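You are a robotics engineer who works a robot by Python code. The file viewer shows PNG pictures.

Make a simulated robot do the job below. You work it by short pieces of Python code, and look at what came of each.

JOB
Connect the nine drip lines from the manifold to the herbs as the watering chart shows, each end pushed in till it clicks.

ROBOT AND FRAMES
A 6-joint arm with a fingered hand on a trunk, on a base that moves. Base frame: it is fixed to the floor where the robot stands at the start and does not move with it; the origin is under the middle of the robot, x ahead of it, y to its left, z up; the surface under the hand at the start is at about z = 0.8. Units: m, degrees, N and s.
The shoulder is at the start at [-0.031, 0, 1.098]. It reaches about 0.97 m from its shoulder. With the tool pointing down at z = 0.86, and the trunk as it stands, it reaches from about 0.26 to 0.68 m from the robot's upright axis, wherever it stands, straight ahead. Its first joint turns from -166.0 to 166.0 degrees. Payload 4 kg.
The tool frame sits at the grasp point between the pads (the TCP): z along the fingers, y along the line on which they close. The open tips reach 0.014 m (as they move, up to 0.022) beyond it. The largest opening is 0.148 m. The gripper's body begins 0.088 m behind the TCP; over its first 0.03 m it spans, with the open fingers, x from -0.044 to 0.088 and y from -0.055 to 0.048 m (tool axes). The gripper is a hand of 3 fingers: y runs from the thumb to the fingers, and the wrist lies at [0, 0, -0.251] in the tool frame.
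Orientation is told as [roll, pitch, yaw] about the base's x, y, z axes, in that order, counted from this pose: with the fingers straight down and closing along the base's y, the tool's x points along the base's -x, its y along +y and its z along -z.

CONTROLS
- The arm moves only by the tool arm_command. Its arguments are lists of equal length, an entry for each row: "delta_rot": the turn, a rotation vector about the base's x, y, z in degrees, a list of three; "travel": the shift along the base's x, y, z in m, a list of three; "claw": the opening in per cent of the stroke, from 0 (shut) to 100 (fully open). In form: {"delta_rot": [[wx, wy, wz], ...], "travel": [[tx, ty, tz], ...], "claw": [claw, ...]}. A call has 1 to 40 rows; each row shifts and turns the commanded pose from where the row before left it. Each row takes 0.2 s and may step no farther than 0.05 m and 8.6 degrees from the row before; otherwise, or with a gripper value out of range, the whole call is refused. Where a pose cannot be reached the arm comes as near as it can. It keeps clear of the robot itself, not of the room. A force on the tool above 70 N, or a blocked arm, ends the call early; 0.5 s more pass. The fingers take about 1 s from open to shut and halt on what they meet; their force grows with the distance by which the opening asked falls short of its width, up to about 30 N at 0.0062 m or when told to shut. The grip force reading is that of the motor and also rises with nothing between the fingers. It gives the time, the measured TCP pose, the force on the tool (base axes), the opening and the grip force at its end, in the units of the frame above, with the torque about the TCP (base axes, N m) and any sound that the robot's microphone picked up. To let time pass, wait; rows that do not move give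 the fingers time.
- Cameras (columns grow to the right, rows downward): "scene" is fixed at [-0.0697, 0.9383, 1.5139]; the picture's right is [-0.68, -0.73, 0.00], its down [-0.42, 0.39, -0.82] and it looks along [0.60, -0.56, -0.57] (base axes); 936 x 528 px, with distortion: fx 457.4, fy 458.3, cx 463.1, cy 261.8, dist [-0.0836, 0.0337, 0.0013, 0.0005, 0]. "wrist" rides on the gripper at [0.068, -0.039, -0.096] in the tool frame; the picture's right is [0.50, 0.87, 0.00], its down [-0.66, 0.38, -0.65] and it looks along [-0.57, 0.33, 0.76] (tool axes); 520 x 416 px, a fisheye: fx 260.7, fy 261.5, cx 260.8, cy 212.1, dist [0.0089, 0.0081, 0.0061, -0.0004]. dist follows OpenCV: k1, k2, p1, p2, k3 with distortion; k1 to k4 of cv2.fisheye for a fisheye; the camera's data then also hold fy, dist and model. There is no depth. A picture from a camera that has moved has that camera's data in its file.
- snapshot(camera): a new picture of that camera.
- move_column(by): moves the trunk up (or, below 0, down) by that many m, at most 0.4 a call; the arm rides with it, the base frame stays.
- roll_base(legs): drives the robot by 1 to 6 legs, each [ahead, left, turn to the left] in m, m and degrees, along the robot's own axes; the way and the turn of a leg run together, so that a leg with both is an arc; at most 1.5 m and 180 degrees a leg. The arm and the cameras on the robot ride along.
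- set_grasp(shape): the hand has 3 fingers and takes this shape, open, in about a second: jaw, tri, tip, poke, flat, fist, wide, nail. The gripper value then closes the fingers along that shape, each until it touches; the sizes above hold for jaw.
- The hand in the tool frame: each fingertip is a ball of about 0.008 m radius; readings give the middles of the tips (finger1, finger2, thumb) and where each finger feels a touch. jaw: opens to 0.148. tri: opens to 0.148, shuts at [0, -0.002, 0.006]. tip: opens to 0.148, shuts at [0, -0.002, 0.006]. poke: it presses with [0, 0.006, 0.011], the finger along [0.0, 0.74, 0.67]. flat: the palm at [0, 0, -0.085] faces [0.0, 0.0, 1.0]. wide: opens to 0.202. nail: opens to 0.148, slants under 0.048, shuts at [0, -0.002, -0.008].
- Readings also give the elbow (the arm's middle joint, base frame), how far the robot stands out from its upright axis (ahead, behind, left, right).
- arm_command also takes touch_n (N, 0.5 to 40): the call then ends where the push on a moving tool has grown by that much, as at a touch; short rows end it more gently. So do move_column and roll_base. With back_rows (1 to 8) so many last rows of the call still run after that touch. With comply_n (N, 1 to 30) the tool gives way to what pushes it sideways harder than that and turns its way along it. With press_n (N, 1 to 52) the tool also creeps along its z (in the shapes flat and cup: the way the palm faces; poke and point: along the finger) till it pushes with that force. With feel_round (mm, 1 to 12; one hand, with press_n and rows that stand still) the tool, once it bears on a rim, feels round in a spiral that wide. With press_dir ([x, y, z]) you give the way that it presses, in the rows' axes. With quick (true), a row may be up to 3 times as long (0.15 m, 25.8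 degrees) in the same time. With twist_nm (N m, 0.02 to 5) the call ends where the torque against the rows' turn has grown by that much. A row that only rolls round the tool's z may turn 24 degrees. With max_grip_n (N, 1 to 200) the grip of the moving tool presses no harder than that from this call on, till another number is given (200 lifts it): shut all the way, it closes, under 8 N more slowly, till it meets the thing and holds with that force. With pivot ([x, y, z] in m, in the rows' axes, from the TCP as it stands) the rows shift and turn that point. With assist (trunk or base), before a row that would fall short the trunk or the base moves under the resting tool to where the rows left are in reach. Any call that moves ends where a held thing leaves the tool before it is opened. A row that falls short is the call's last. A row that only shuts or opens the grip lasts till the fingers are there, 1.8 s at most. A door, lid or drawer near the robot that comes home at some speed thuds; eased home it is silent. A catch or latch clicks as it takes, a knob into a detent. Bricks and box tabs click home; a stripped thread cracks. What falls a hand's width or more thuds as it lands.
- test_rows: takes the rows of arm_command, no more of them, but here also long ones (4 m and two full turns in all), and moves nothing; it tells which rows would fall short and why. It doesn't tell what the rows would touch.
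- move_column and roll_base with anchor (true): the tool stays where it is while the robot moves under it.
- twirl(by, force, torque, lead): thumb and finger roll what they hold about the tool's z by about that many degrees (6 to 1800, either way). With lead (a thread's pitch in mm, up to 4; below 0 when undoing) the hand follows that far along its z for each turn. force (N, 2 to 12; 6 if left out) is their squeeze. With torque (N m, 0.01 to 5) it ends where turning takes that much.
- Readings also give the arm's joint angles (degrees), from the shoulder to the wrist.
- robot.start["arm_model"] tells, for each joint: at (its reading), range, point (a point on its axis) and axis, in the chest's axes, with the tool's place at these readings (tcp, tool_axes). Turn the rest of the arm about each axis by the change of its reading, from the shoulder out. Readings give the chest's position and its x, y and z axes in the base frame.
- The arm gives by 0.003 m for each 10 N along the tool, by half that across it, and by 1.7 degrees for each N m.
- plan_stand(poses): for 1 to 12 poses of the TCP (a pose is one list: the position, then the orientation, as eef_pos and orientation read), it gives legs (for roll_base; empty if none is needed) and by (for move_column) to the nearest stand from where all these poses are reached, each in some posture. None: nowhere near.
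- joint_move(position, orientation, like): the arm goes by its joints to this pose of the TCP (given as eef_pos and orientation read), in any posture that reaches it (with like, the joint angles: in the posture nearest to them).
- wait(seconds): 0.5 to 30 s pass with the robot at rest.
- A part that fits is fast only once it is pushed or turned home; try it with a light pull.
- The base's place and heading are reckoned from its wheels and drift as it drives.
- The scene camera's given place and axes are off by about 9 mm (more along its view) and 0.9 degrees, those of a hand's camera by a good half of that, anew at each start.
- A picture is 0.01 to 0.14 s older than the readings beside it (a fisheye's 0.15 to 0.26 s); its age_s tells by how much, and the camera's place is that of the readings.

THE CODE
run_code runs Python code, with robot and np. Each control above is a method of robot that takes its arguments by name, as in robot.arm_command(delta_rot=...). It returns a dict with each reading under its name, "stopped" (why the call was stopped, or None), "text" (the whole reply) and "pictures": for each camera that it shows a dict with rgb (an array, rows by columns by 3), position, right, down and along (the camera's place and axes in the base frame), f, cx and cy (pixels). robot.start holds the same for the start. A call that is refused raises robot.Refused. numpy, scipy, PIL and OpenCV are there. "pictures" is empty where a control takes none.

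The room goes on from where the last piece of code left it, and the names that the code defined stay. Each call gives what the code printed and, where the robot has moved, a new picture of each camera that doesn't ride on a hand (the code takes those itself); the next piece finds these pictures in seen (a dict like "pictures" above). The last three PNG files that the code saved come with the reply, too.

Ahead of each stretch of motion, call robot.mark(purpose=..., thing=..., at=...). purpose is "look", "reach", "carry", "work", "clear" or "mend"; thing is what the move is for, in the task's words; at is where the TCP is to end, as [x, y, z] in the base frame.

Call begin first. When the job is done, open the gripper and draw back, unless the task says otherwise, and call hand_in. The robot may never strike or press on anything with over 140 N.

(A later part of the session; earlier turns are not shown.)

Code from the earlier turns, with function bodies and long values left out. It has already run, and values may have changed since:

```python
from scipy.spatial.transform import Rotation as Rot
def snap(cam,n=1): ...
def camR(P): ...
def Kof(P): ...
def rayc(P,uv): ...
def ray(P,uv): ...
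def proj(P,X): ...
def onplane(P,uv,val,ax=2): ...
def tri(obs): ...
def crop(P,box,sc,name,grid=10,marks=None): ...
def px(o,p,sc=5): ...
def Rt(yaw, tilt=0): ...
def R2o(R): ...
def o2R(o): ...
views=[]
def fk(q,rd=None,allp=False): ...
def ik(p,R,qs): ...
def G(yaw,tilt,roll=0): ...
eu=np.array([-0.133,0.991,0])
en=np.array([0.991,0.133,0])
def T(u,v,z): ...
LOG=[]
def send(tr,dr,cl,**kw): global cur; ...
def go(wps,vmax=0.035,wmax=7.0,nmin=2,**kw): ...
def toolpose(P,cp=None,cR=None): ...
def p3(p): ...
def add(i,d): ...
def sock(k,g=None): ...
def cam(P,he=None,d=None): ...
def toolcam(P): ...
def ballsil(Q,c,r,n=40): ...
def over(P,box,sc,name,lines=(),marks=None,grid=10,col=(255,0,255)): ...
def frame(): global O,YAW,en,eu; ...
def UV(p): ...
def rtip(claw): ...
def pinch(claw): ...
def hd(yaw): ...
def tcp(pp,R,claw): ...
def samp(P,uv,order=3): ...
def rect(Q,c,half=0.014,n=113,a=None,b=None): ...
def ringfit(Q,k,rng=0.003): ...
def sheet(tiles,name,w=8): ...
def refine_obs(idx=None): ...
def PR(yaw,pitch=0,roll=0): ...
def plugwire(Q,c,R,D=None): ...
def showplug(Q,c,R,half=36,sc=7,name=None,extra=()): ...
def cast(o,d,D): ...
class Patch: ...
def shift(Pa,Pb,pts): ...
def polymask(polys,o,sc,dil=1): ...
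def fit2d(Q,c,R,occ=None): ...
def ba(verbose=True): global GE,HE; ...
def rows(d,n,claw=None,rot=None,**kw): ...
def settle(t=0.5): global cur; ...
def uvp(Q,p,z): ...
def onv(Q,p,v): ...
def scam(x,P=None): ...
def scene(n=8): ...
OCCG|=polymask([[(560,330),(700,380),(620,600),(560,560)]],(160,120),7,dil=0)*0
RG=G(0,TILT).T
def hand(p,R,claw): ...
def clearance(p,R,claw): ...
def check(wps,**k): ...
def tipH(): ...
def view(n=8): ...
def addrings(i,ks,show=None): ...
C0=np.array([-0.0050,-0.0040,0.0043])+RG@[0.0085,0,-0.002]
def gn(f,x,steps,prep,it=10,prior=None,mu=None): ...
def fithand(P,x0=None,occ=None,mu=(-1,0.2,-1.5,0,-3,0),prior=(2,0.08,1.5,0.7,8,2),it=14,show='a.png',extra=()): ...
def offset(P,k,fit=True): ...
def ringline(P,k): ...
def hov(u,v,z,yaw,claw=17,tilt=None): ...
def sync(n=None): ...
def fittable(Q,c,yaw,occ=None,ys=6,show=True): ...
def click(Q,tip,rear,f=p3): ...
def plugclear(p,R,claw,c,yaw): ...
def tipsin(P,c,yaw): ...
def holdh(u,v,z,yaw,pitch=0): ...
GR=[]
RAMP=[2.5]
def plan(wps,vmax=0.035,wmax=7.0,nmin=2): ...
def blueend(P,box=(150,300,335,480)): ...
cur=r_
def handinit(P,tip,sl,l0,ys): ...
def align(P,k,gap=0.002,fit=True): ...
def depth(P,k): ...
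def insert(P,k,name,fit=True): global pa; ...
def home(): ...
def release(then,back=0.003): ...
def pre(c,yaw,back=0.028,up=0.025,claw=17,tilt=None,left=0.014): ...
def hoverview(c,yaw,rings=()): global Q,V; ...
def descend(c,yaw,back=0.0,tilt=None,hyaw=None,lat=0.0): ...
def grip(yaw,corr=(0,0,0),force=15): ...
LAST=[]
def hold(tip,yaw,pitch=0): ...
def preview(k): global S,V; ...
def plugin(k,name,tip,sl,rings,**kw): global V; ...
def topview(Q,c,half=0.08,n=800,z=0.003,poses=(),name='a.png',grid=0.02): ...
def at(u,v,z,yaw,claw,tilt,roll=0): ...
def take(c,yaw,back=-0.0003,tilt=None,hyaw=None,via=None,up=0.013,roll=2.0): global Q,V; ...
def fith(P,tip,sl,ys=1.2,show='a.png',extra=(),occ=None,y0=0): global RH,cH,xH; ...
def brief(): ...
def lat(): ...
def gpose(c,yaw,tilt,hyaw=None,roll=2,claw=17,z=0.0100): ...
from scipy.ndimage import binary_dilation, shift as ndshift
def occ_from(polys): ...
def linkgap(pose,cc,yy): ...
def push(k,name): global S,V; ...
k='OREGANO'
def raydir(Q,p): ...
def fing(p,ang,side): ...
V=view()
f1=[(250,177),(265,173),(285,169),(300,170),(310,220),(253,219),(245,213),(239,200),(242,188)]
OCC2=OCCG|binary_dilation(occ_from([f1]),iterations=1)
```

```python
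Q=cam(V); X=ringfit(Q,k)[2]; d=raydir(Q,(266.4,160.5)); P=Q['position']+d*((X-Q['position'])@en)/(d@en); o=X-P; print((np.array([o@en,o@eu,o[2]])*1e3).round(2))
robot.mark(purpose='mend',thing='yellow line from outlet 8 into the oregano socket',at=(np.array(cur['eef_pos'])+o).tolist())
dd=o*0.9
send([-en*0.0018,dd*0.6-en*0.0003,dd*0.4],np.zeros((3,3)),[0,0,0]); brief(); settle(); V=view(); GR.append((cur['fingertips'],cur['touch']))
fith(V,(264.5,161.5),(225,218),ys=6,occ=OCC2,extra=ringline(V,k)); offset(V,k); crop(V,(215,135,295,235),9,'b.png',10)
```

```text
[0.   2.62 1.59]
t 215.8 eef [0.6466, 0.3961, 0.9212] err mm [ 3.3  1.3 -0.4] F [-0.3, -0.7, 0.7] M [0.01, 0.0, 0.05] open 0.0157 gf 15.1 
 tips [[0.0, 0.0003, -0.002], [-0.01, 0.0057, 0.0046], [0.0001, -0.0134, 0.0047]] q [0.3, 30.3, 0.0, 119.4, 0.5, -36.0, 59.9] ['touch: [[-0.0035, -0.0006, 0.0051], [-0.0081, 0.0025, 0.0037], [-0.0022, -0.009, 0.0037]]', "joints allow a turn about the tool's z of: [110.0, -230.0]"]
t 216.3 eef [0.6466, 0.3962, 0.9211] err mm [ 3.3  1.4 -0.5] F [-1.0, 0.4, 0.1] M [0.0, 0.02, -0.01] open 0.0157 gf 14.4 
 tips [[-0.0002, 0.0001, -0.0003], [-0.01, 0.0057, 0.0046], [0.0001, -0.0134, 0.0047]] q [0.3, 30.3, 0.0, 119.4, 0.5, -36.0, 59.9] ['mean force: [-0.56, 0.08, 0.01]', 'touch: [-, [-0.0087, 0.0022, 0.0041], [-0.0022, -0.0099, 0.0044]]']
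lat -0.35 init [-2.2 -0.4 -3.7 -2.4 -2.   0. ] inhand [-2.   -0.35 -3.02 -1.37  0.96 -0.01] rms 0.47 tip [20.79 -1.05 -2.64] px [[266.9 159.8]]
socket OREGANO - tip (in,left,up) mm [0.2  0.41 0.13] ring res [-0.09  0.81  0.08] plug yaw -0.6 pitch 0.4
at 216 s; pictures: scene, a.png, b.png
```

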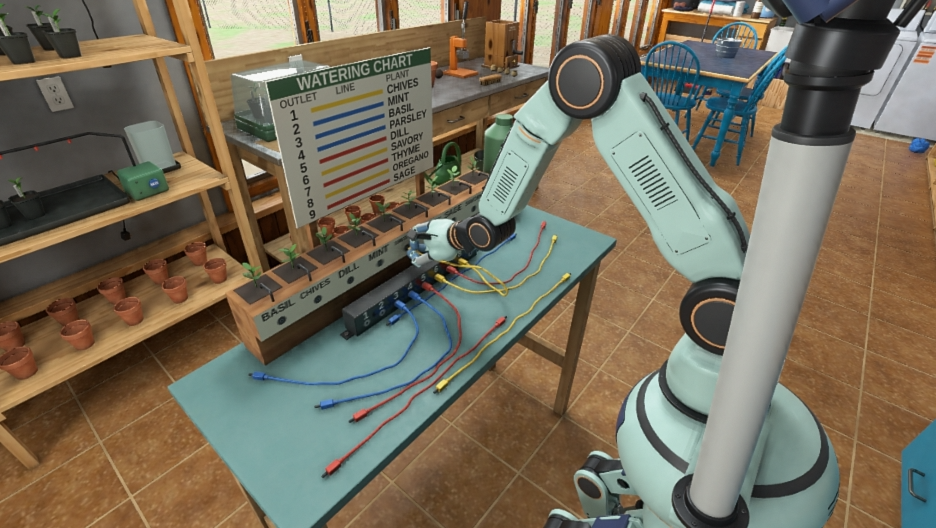

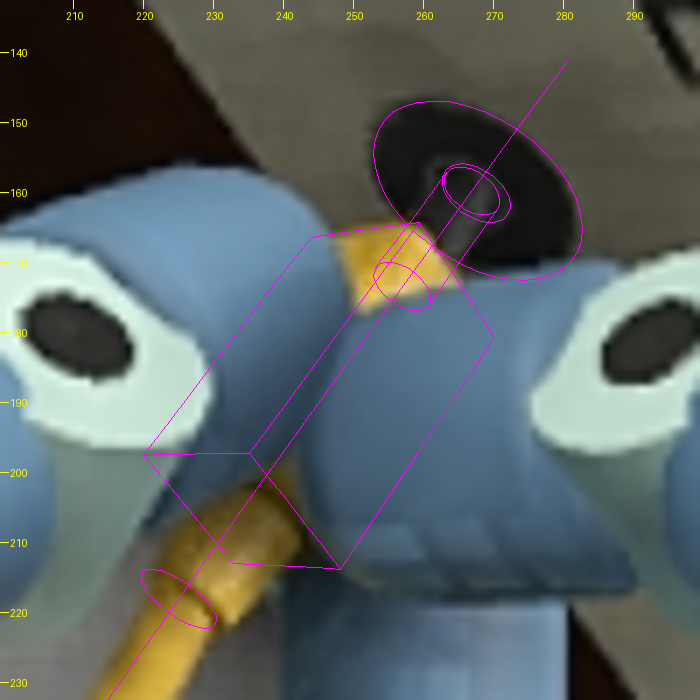

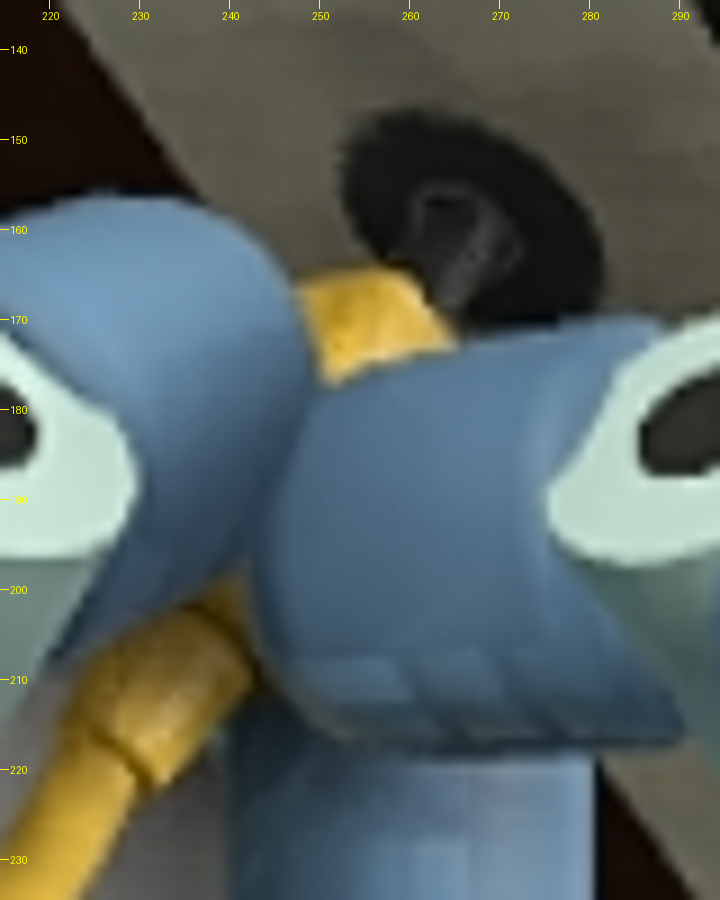

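```python
pa=np.array(cur['eef_pos'])+en*0.0002; sync()
robot.mark(purpose='work',thing='yellow line from outlet 8 into the oregano socket',at=(pa+en*0.012).tolist())
n0=len(LOG); rows(en*0.0055,5,touch_n=7); dep=(np.array(cur['eef_pos'])-pa)@en; print(dep)
if dep>0.0024: home()
print('SNAP' if any('snap' in t or 'click' in t for t in LOG[n0:]) else 'no snap')
V=view(2); over(V,(205,125,305,235),7,'b.png',ringline(V,k))
```

```text
t 217.8 eef [0.6482, 0.3979, 0.9221] err mm [-3.1  1.2  1.3] F [-3.5, -1.9, 1.1] M [-0.02, 0.02, -0.05] open 0.0145 gf 15.1 
 tips [[-0.0002, 0.0001, -0.0003], [-0.01, 0.0057, 0.0046], [0.0, -0.0127, 0.0052]] q [0.2, 30.5, 0.0, 118.6, 0.9, -35.2, 59.6] ['touch: [[-0.0038, -0.0004, 0.0062], [-0.0083, 0.0023, 0.0043], [-0.0021, -0.0091, 0.0044]]', "joints allow a turn about the tool's z of: [110.0, -230.0]"]
0.001582288622035858
no snap
at 218 s; pictures: scene, b.png
```

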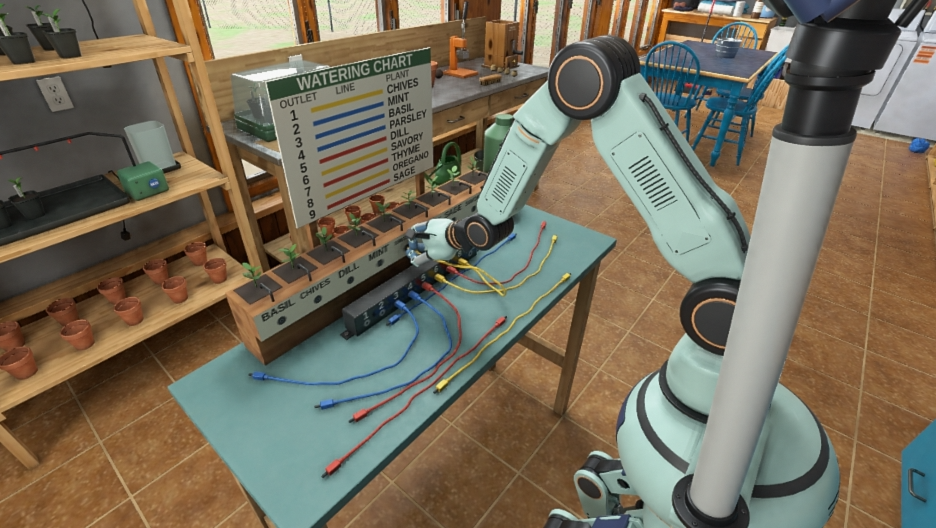

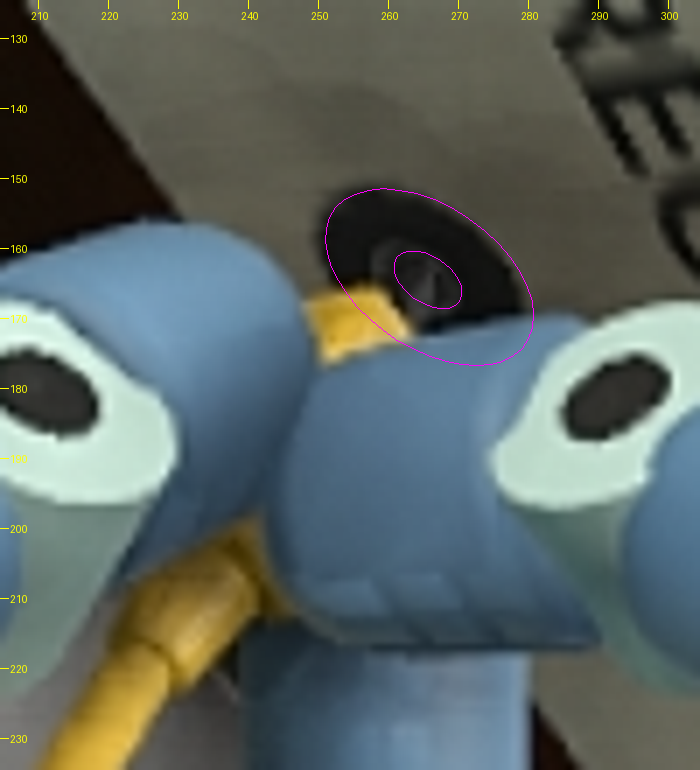

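```python
n0=len(LOG)
send([en*0.0013-eu*0.0004]*3+[en*0.0014]*7,np.zeros((10,3)),[0]*10,touch_n=15); brief(); print('depth',(np.array(cur['eef_pos'])-pa)@en)
print('SNAP' if any('snap' in t or 'click' in t for t in LOG[n0:]) else 'no snap')
V=view(2); over(V,(205,125,305,235),7,'b.png',ringline(V,k))
```

```text
t 220.2 eef [0.6585, 0.3964, 0.9217] err mm [-6.5 -0.7  0.9] F [-12.8, -1.7, 1.7] M [0.0, 0.12, 0.02] open 0.0151 gf 14.7 
 tips [[-0.0002, 0.0001, -0.0003], [-0.011, 0.0055, 0.0035], [-0.0001, -0.0131, 0.0041]] q [0.4, 31.3, 0.0, 116.5, 0.3, -33.6, 60.0] ['touch: [[-0.0047, 0.0005, 0.0068], [-0.0089, 0.0017, 0.0046], [-0.0014, -0.009, 0.0044]]', "joints allow a turn about the tool's z of: [110.0, -230.0]", 'heard: snap']
depth 0.01164604805256194
SNAP
at 220 s; pictures: scene, b.png
```

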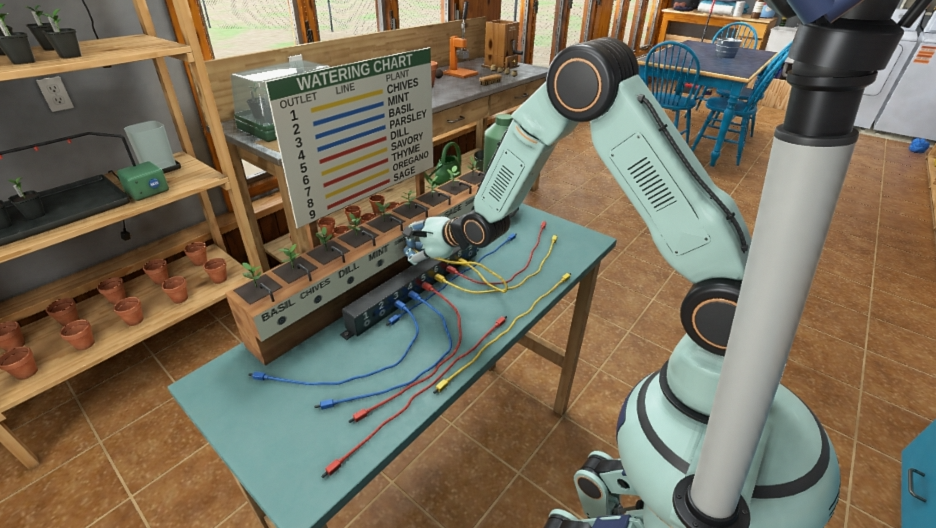

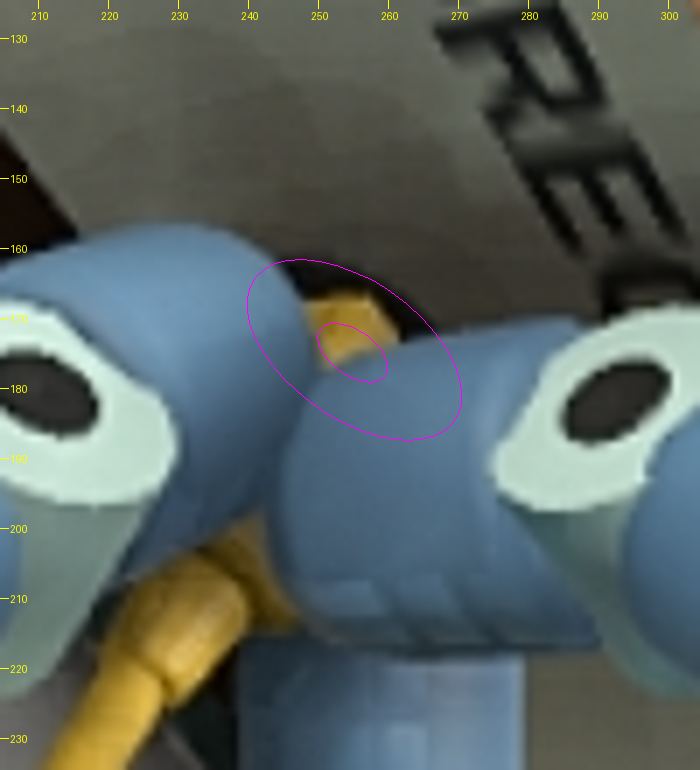

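```python
def insert(P,k,name,fit=True):
    global pa
    d,rot=align(P,k,0.0035,fit); robot.mark(purpose='work',thing=name,at=(cam(P)['tp2']+d+en*0.015).tolist()); print('shift',(d*1e3).round(1),'turn',rot.round(1))
    pa=P['tp']+d+en*0.0035
    send([d*0.45,d*0.35,d*0.2],[rot*0.45,rot*0.35,rot*0.2],[0]*3,touch_n=6)
    Rn=o2R(cur['orientation']); Rw=Rot.from_rotvec(np.radians(rot)).as_matrix()@P['tR']
    r=(pa+Rw@tipH())-(np.array(cur['eef_pos'])+Rn@tipH()); gap=r@en; r=r-gap*en; print('left over (left,up)',round(r@eu*1e3,1),round(r[2]*1e3,1),'gap',round(gap*1e3,1))
    r=r*0.75 if np.linalg.norm(r)>0.0008 else r*0
    L=gap+0.0049; tr=[r*0.6+en*L*0.08,r*0.4+en*L*0.12]+[en*L*0.16]*5
    send(tr,np.zeros((7,3)),[0]*7,touch_n=6); brief(); dep=(np.array(cur['eef_pos'])-pa)@en; print('depth about',round(dep*1e3,1)); return dep
c=T(0.437,0.212,0.0057); yaw=96.5
pp=pre(c,yaw,tilt=52)
robot.mark(purpose='reach',thing='red drip line for outlet 9',at=pp[0].tolist())
RAMP[0]=3
if release([hov(0.02,0.01,0.165,14,tilt=54),hov(0.2,0.10,0.15,55,tilt=52),hov(0.35,0.2,0.07,88,tilt=52),pp]):
    c,yaw=hoverview(c,yaw)
S=scene(); topview(S,T(0,0.1,0),0.55,1100,0.003,[],name='c.png',grid=0.1)
```

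```text
rows 17 ok True min [-27.  18.   0. 114. -77. -45.  60.] max [  1.  41.   0. 128.   0. -27.  88.] step 11.0 {'planter': 10, 'plants': 20}
t 224.9 eef [0.3516, 0.7707, 0.846] err mm [-1.6  1.4  0.7] F [0.2, 0.9, -0.9] M [-0.01, 0.01, 0.0] open 0.0258 gf 0.1 
 tips [[0.0171, 0.0097, 0.0061], [-0.0176, 0.0099, 0.0061], [0.0, -0.0201, 0.0056]] q [-27.3, 40.7, 0.0, 113.5, -77.0, -41.9, 81.4] ["joints allow a turn about the tool's z of: [90.0, -250.0]"]
t 225.5 eef [0.3517, 0.7705, 0.8462] err mm [-1.5  1.2  0.9] F [-1.0, 0.0, 0.0] M [0.04, 0.02, 0.02] open 0.0258 gf 0.0 
 tips [[0.0171, 0.0097, 0.0061], [-0.0176, 0.0099, 0.0061], [0.0, -0.0201, 0.0056]] q [-27.3, 40.7, 0.0, 113.6, -76.9, -41.9, 81.3] ['mean force: [0.15, -0.16, -0.14]']
plug uv [0.4353 0.211  0.0057] yaw 96.7 dx [ 1.16 -1.55  0.22] rms 0.57
at 225 s; pictures: scene, a.png, b.png, c.png
```

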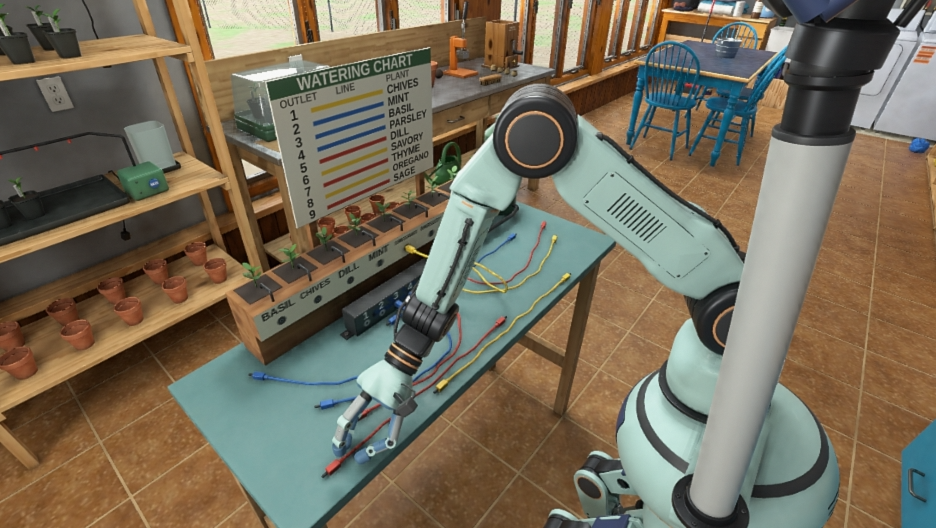

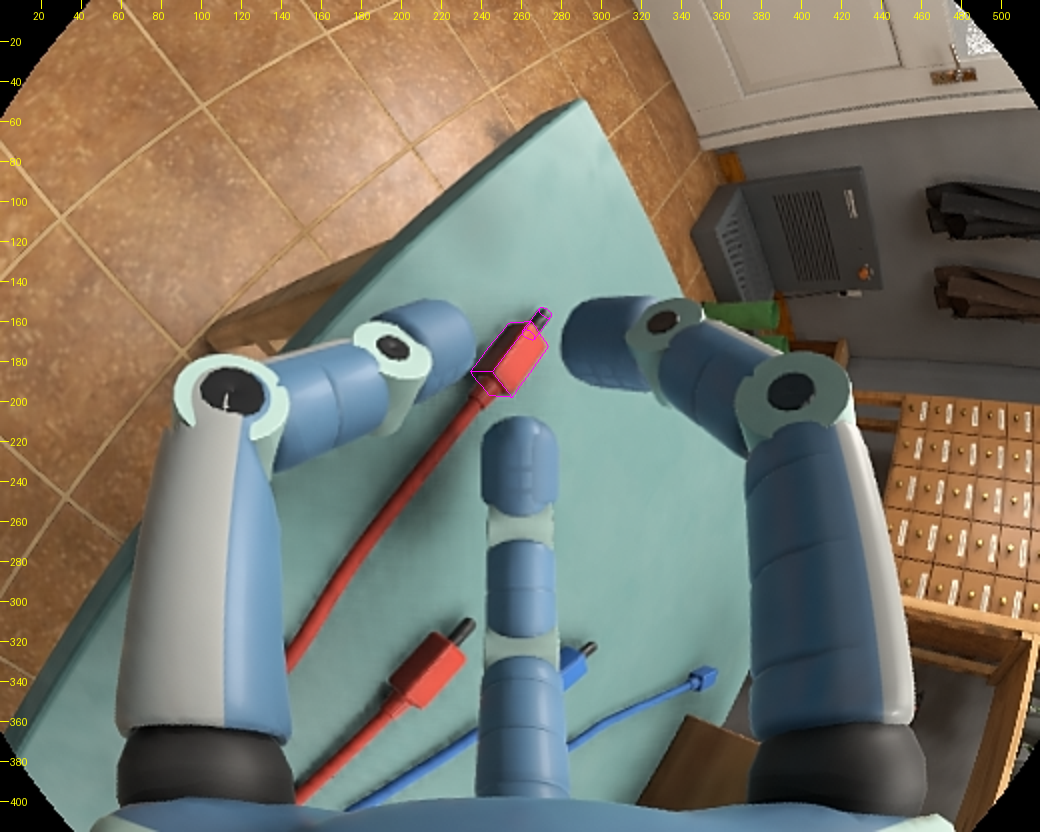

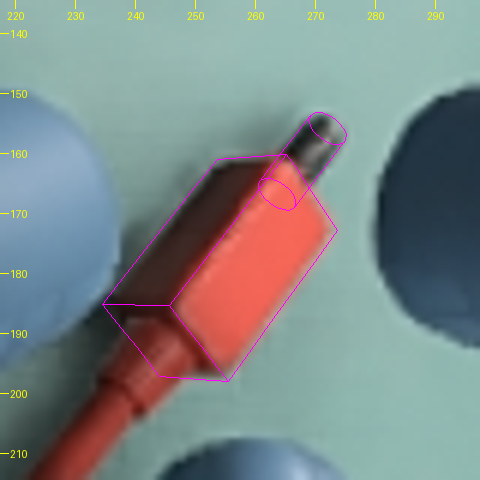

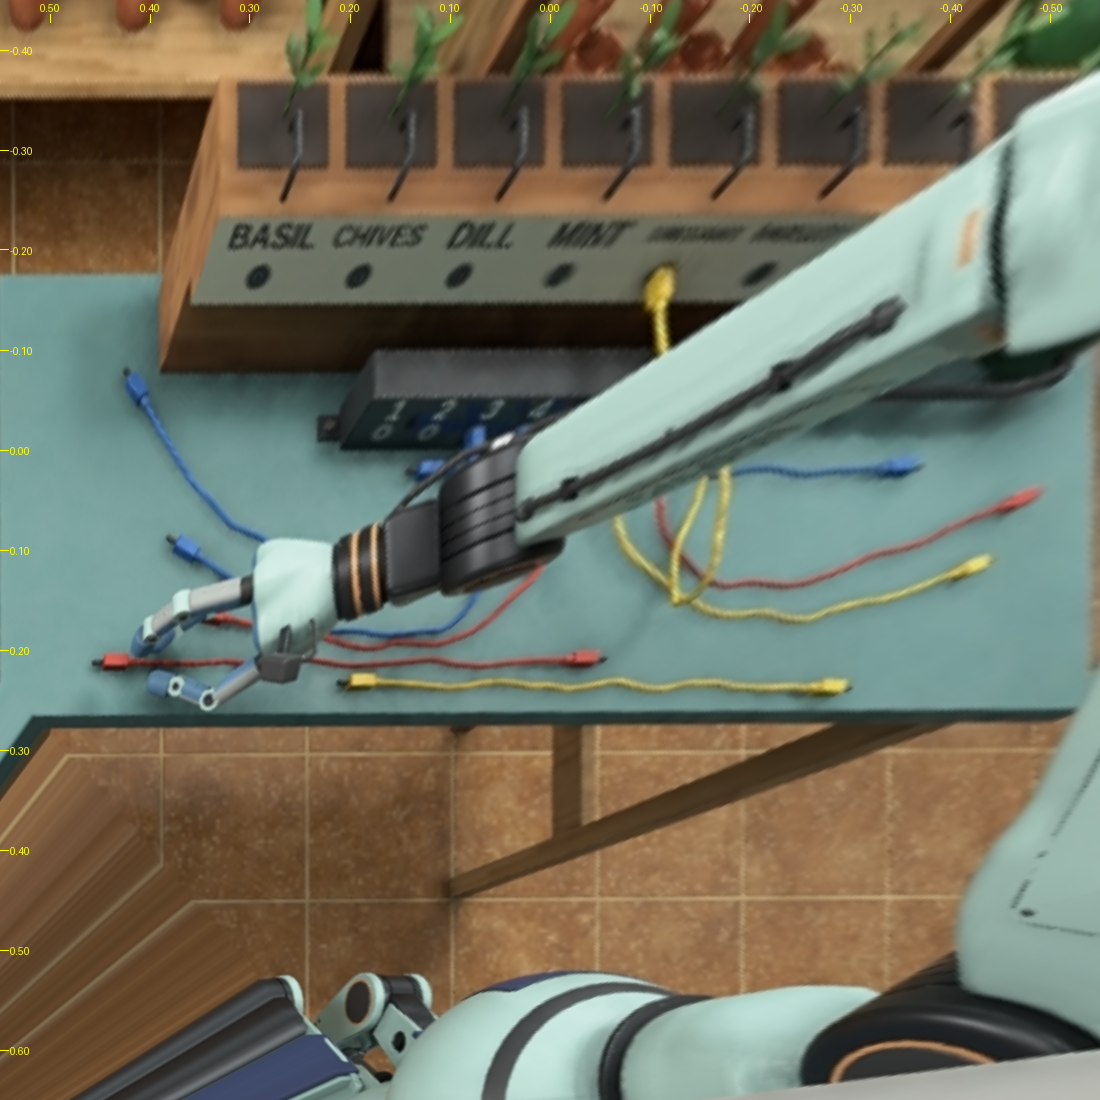

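```python
c6,y6=click(Q,(473,622),(392,710),lambda p:px((0,0),p,2)); c6,y6,t=fittable(Q,c6,y6,ys=2)
w=[holdh(0.43,0.21,0.04,96,0),holdh(0.385,0.2,0.19,90,16),holdh(0.25,0.185,0.36,78,32),holdh(0.03,0.175,0.475,66,40),holdh(-0.22,0.17,0.52,55,42),holdh(-0.41,0.16,0.51,28,42),holdh(-0.497,0.152,0.485,6,42)]
w2=[holdh(-0.485,0.148,0.468,6,41),holdh(-0.46,0.14,0.448,6,39),holdh(-0.405,0.128,0.415,6,35), holdh(-0.32,0.11,0.34,6,25),holdh(-0.235,0.085,0.21,7,12),holdh(-0.19,0.06,0.08,7,0),hold(sock(9)-0.014*en,YAW)]
RAMP[0]=6
check(w); check(w+w2)
```

```text
plug uv [0.3395 0.1655 0.0057] yaw 85.3 dx [-0.6  -1.41  0.49] rms 0.45
rows 39 ok True min [ -27.   -0.    0.   90.  -85. -114.   77.] max [ 72.  44.   0. 134. -63. -42. 122.] step 5.0 {}
rows 56 ok True min [ -27.   -0.    0.   89.  -85. -114.   69.] max [ 72.  44.   0. 134. -31. -42. 122.] step 6.0 {'manifold': 23, 'table': 23}
at 225 s; pictures: none, as the robot has not moved
```

```python
RAMP[0]=2.5
ok=take(c,yaw,tilt=52); print(ok,LAST)
```

```text
rows 5 ok True min [-28.  41.   0. 106. -81. -42.  81.] max [-27.  46.   0. 114. -77. -41.  88.] step 3.0 {'table': 8}
t 227.2 eef [0.3658, 0.7978, 0.8222] err mm [0.3 0.3 0.7] F [0.6, 0.4, 1.0] M [0.0, 0.02, -0.01] open 0.0258 gf 0.1 
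 tips [[0.0171, 0.0097, 0.0061], [-0.0176, 0.0099, 0.0061], [0.0, -0.0201, 0.0056]] q [-28.3, 46.2, 0.0, 106.0, -79.7, -41.5, 86.5] ['mean force: [-0.11, 0.21, -0.1]']
plug uv [0.4364 0.2111 0.0057] yaw 97.1 dx [-0.24  1.03  0.38] rms 0.52
tips in plug frame [[11.2, -1.4, 28.3], [-7.3, -18.1, 4.0], [-7.3, 16.7, 5.6]] mid [-7.3 -0.7  4.8]
t 228.9 eef [0.3649, 0.7982, 0.8183] err mm [ 0.3 -0.3  0.2] F [0.3, -0.4, 0.2] M [0.02, 0.03, -0.01] open 0.0172 gf 11.3 
 tips [[0.0023, 0.0024, 0.0003], [-0.0096, 0.008, 0.0042], [0.0004, -0.0144, 0.0035]] q [-28.5, 46.6, 0.0, 105.9, -79.1, -41.5, 85.9] ['mean force: [-0.09, 0.21, 0.07]', 'touch: [-, [-0.006, 0.0028, 0.0039], [-0.0014, -0.0091, 0.0044]]', "joints allow a turn about the tool's z of: [80.0, -260.0]"]
tips in grip frame [[-6.8, -1.9, 12.2], [-7.5, -12.7, 3.8], [-9.5, 11.7, 2.0]] side tips height difference 1.8
True [array([0.3643, 0.8033, 0.8057]), np.float64(97.0963055700745), array([ 1.1197,  0.7134, -1.5   ])]
at 229 s; pictures: scene, c.png, b.png
```

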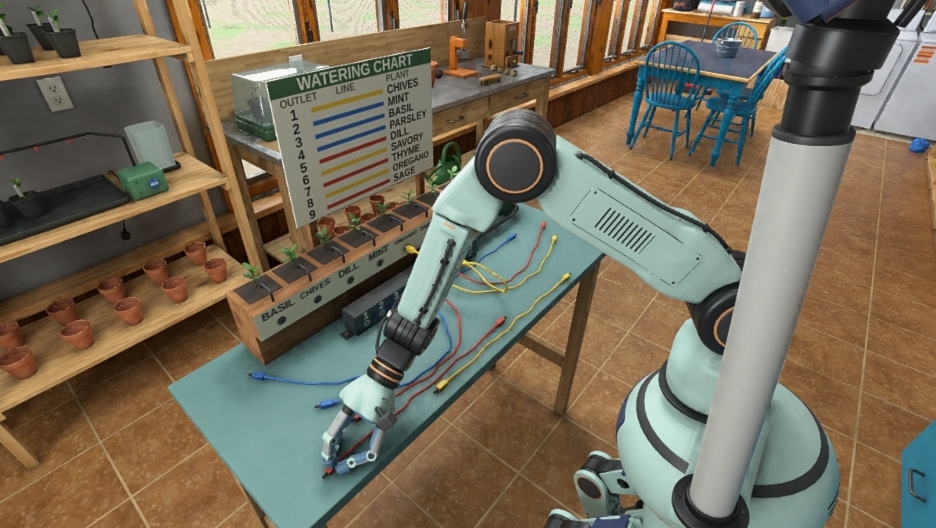

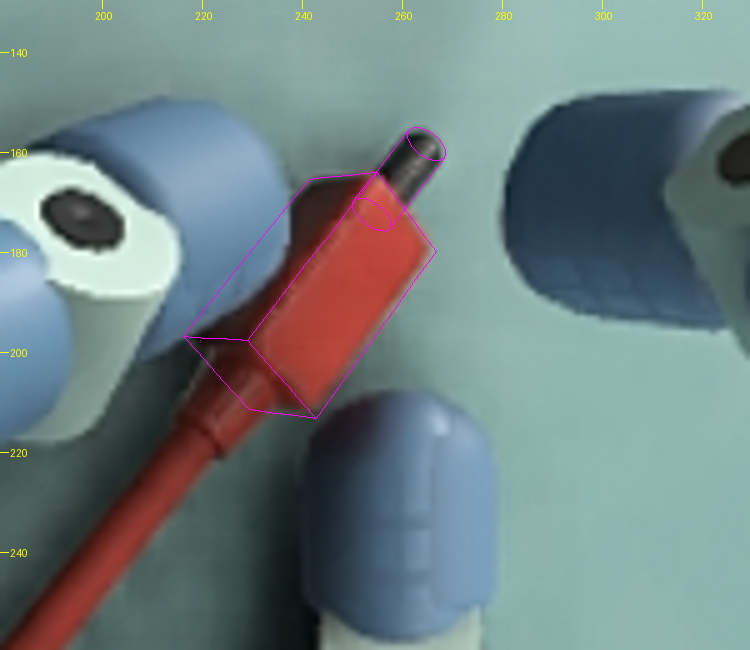

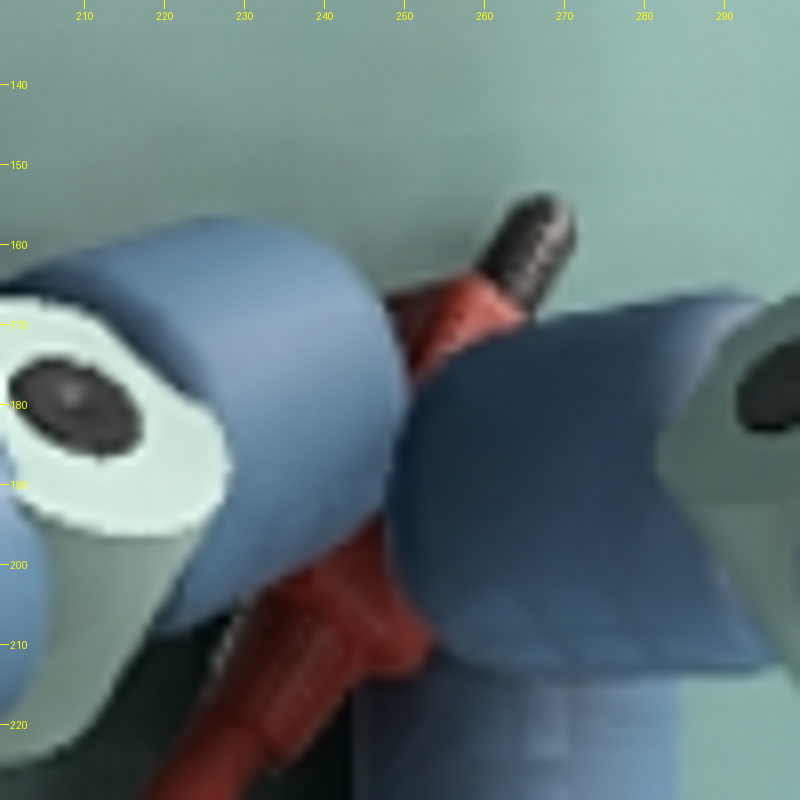

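```python
fith(V,(267,157.5),(230.5,222),ys=3); sync()
w=[holdh(0.43,0.21,0.04,96,0),holdh(0.385,0.205,0.19,90,16),holdh(0.25,0.2,0.36,78,32),holdh(0.03,0.195,0.475,66,40),holdh(-0.22,0.185,0.52,55,42),holdh(-0.41,0.165,0.51,28,42),holdh(-0.497,0.152,0.488,6,42)]
RAMP[0]=7
if check(w,vmax=0.04):
    robot.mark(purpose='carry',thing='red drip line for outlet 9',at=hold(sock(9)-0.014*en,YAW)[0].tolist())
    go(w,vmax=0.04); V=view(); crop(V,(200,130,300,230),8,'b.png',10)
```

```text
lat -0.22 init [-3.3 -0.2  0.4  3.5 -0.8  0. ] inhand [-3.34 -0.22  0.3   2.56 -1.02 -2.8 ] rms 0.68 tip [19.43  1.03 -0.1 ] px [[267.4 158. ]]
rows 33 ok False min [ -28.   -3.    0.   90.  -86. -115.   78.] max [ 72.  47.   0. 137. -63. -42. 122.] step 7.0 {'table': 7}
at 229 s; pictures: a.png
```

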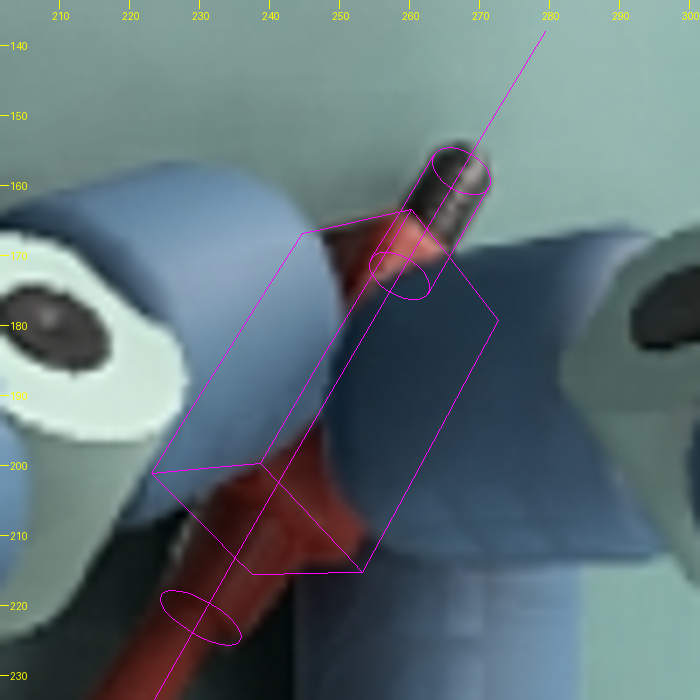

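```python
w=[holdh(0.43,0.21,0.04,96,0),holdh(0.385,0.205,0.19,90,16),holdh(0.25,0.2,0.36,76,32),holdh(0.03,0.195,0.475,58,40),holdh(-0.22,0.183,0.52,42,42),holdh(-0.41,0.163,0.51,18,42),holdh(-0.502,0.152,0.488,2,42)]
if check(w,vmax=0.04):
    robot.mark(purpose='carry',thing='red drip line for outlet 9',at=hold(sock(9)-0.014*en,YAW)[0].tolist())
    go(w,vmax=0.04); V=view(); crop(V,(200,130,300,230),8,'b.png',10)
```

```text
rows 31 ok True min [ -28.   -7.    0.   97.  -81. -106.   78.] max [ 71.  47.   0. 140. -60. -42. 117.] step 8.0 {'table': 7}
t 235.6 eef [0.5172, -0.1234, 1.2907] err mm [0.8 0.4 1.4] F [-0.7, -0.2, 0.0] M [-0.01, -0.01, 0.03] open 0.0142 gf 15.1 
 tips [[0.0011, 0.0012, -0.0001], [-0.0101, 0.0058, 0.0038], [-0.0002, -0.0129, 0.0041]] q [70.5, 24.6, 0.0, 96.8, -60.3, -79.6, 112.5] ['touch: [[-0.0033, 0.0023, 0.0065], [-0.007, 0.0016, 0.0037], [-0.0024, -0.0079, 0.0045]]', "joints allow a turn about the tool's z of: [60.0, -280.0]"]
at 236 s; pictures: scene, b.png
```

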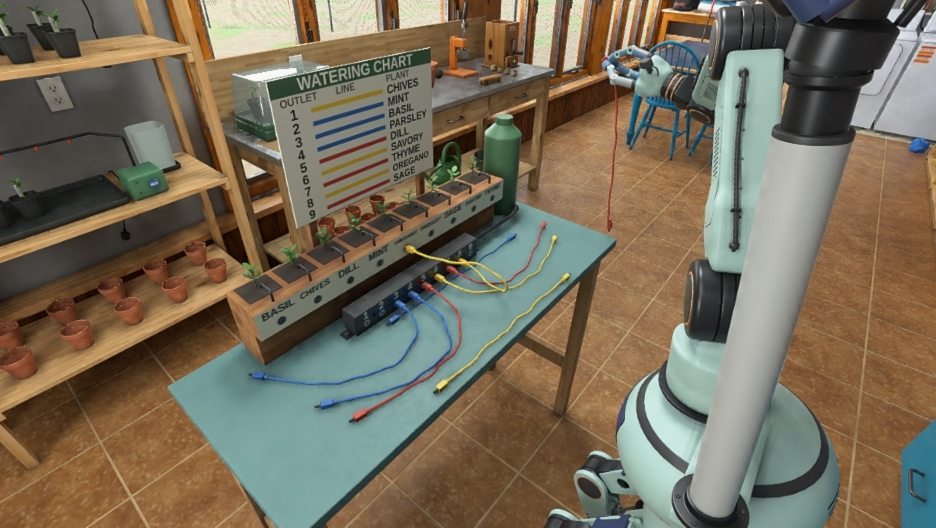

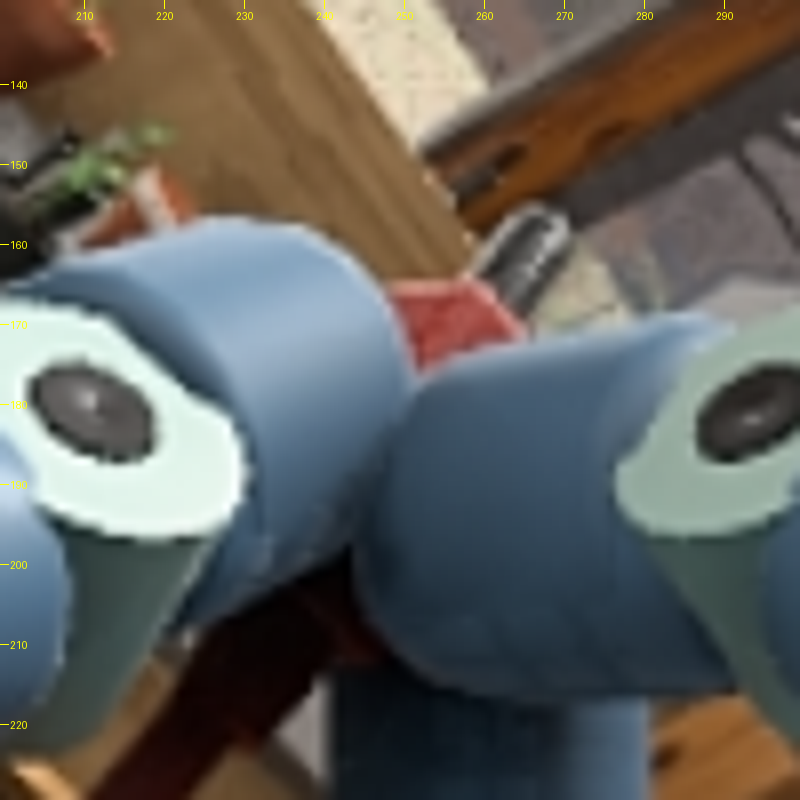

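```python
GR[:]=[(cur['fingertips'],cur['touch'])]
cH=C0+RG@np.array([-2.4,-0.6,-1.6])*1e-3; RH=RG@PR(0,1)
w2=[holdh(-0.49,0.148,0.468,3,41),holdh(-0.462,0.14,0.45,4,39),holdh(-0.40,0.128,0.425,5,35), holdh(-0.305,0.11,0.36,6,26),holdh(-0.215,0.085,0.23,7,13),holdh(-0.183,0.06,0.09,7,0),hold(sock(9)-0.014*en,YAW)]
RAMP[0]=4
if check(w2): go(w2); RAMP[0]=2.5; GR.append((cur['fingertips'],cur['touch'])); preview(9); GR.append((cur['fingertips'],cur['touch']))
```

```text
rows 19 ok True min [ 26.  11.   0.  97. -61. -80.  69.] max [ 71.  43.   0. 134. -29. -50. 112.] step 6.0 {'manifold': 22, 'table': 21}
t 243.0 eef [0.6, 0.2104, 0.8334] err mm [-1.2  1.   0.1] F [-0.5, 0.0, -0.9] M [0.04, -0.01, 0.02] open 0.0144 gf 15.1 
 tips [[0.0006, -0.0002, -0.0021], [-0.0101, 0.0058, 0.0038], [0.0003, -0.0135, 0.0051]] q [25.5, 42.7, 0.0, 121.1, -28.6, -51.4, 68.6] ['touch: [-, [-0.0072, 0.0022, 0.0054], [-0.0018, -0.008, 0.0054]]', "joints allow a turn about the tool's z of: [100.0, -240.0]"]
t 243.6 eef [0.5998, 0.2105, 0.8338] err mm [-1.4  1.1  0.5] F [1.0, -0.1, 0.5] M [-0.01, -0.02, -0.02] open 0.0144 gf 14.3 
 tips [[0.0006, -0.0002, -0.0021], [-0.0101, 0.0058, 0.0038], [0.0003, -0.0135, 0.0051]] q [25.5, 42.6, 0.0, 121.2, -28.6, -51.4, 68.6] ['mean force: [-0.15, -0.28, -0.02]', 'touch: [-, [-0.0073, 0.0019, 0.0054], [-0.0021, -0.0085, 0.0043]]']
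at 244 s; pictures: scene, b.png, a.png
```

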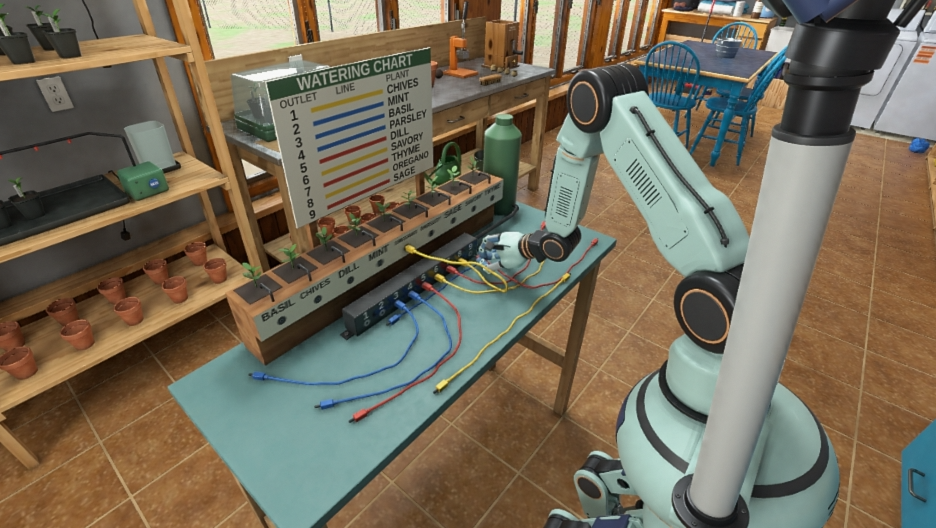

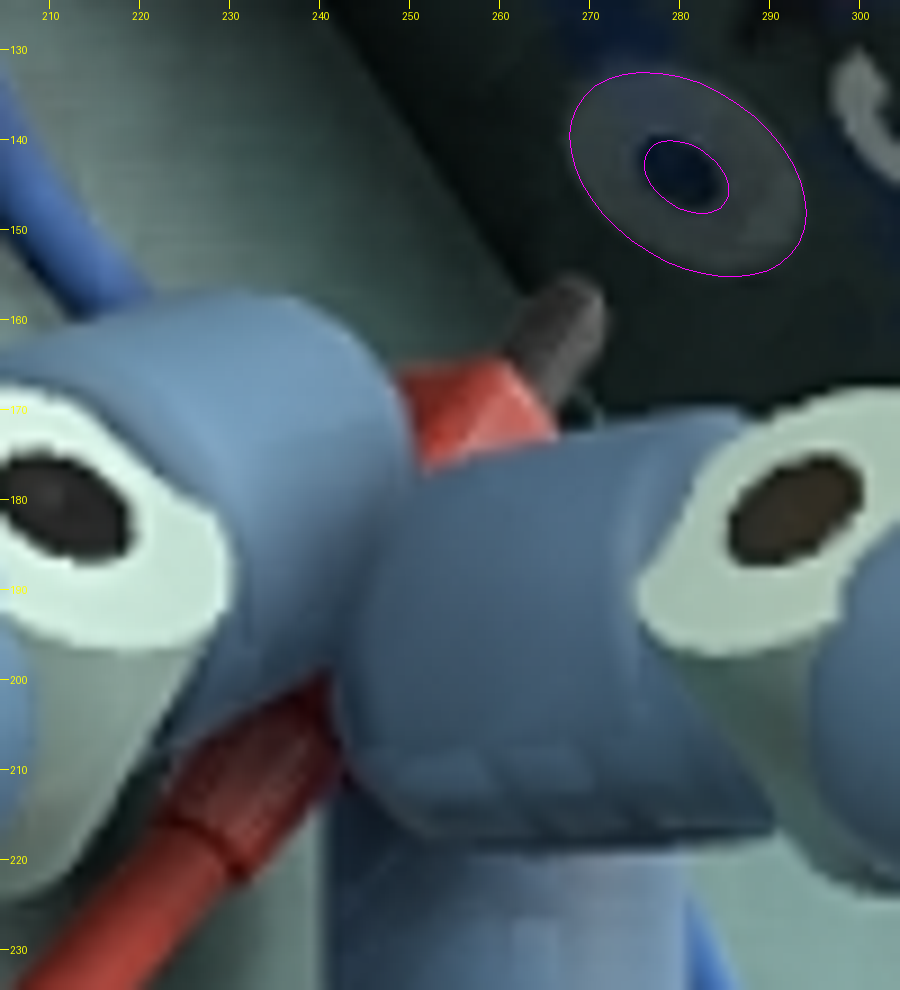

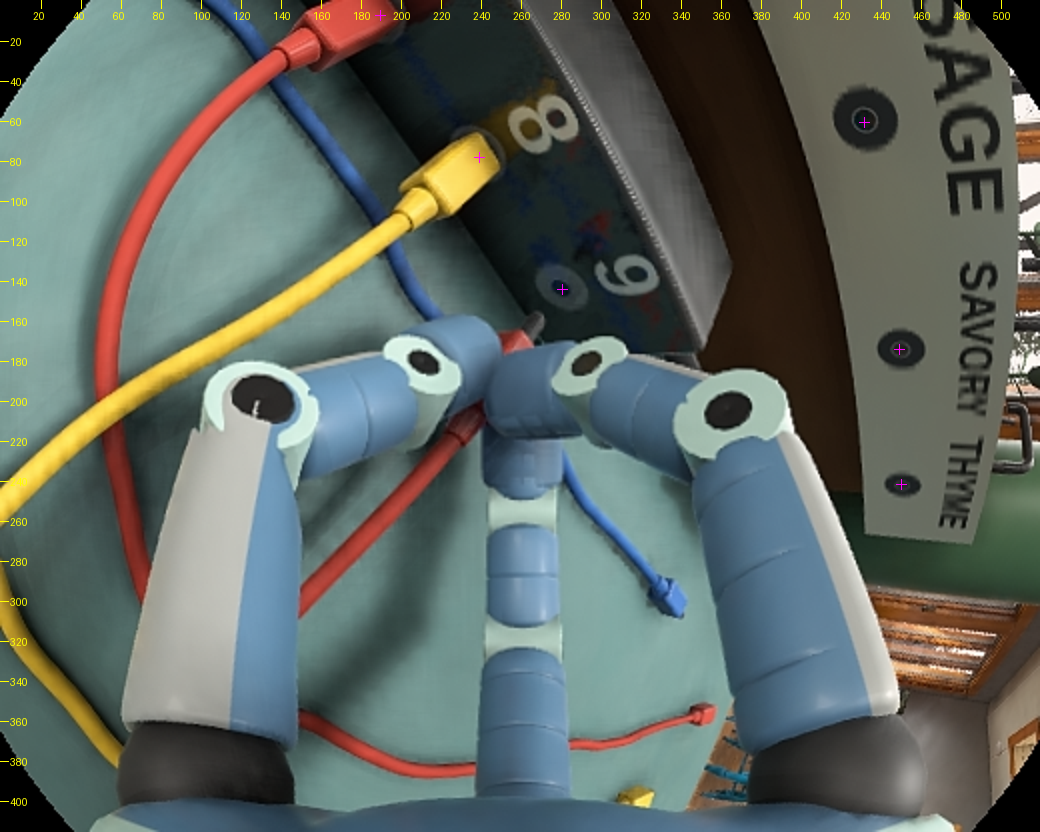

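```python
f1=[(251,177),(265,172.5),(285,168),(300,170),(310,220),(253,219),(245,213),(240,201),(243,188)]
OCC2=OCCG|binary_dilation(occ_from([f1]),iterations=1)
k=9; addrings(len(views)-1,[9,'SAGE','SAVORY','THYME']); ba(False)
for ys in (1.2,6,2.5):
    fith(V,(267.3,159.3),(226.7,218.7),ys=ys,occ=OCC2,extra=ringline(V,k),show='a.png' if ys==2.5 else None); offset(V,k)
```

```text
9 [ 0.4  -0.15]; SAGE [0.85 0.55]; SAVORY [0.08 0.62]; THYME [-0.66  0.76]; 
lat -0.39 init [-2.2 -0.4 -2.  -0.3  0.7  0. ] inhand [-2.4  -0.39 -1.56 -0.14  2.13 -0.62] rms 0.4 tip [20.38 -0.46 -0.71] px [[268.7 158.8]]
socket 9 - tip (in,left,up) mm [14.37 -0.69 -0.2 ] ring res [ 0.   -0.01  0.02] plug yaw -0.1 pitch 1.1
lat -0.39 init [-2.2 -0.4 -2.  -0.4  0.6  0. ] inhand [-2.36 -0.39 -1.56 -0.41  1.76 -0.91] rms 0.4 tip [20.42 -0.59 -0.86] px [[268.7 159. ]]
socket 9 - tip (in,left,up) mm [14.33 -0.56 -0.05] ring res [ 0.   -0.01  0.02] plug yaw -0.4 pitch 0.7
lat -0.39 init [-2.2 -0.4 -2.  -0.3  0.6  0. ] inhand [-2.39 -0.39 -1.53 -0.31  1.88 -0.9 ] rms 0.4 tip [20.39 -0.54 -0.78] px [[268.7 159. ]]
socket 9 - tip (in,left,up) mm [14.36 -0.61 -0.13] ring res [ 0.   -0.01  0.02] plug yaw -0.2 pitch 0.8
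at 244 s; pictures: a.png
```

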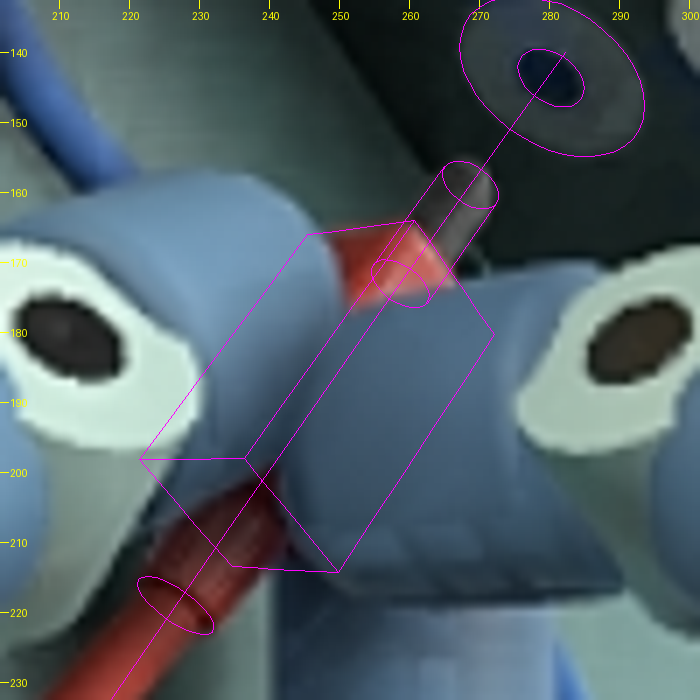

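```python
push(9,'red drip line into outlet 9')
```

```text
shift [11.   0.5  0.3] turn [-0.1  0.8  0.2]
left over (left,up) 1.4 0.5 gap 1.7
t 246.2 eef [0.616, 0.2109, 0.8349] err mm [-2.7 -0.8  0.9] F [-3.2, 0.2, 0.0] M [-0.06, 0.03, -0.01] open 0.0145 gf 14.9 
 tips [[0.0006, -0.0002, -0.0021], [-0.0101, 0.0058, 0.0038], [0.0003, -0.0135, 0.0051]] q [24.8, 42.6, 0.0, 118.1, -29.9, -47.8, 70.7] ['touch: [-, [-0.0063, 0.0012, 0.0046], [-0.0022, -0.0076, 0.0045]]', "joints allow a turn about the tool's z of: [100.0, -240.0]"]
depth about 1.6
no snap
at 246 s; pictures: scene, b.png, c.png
```

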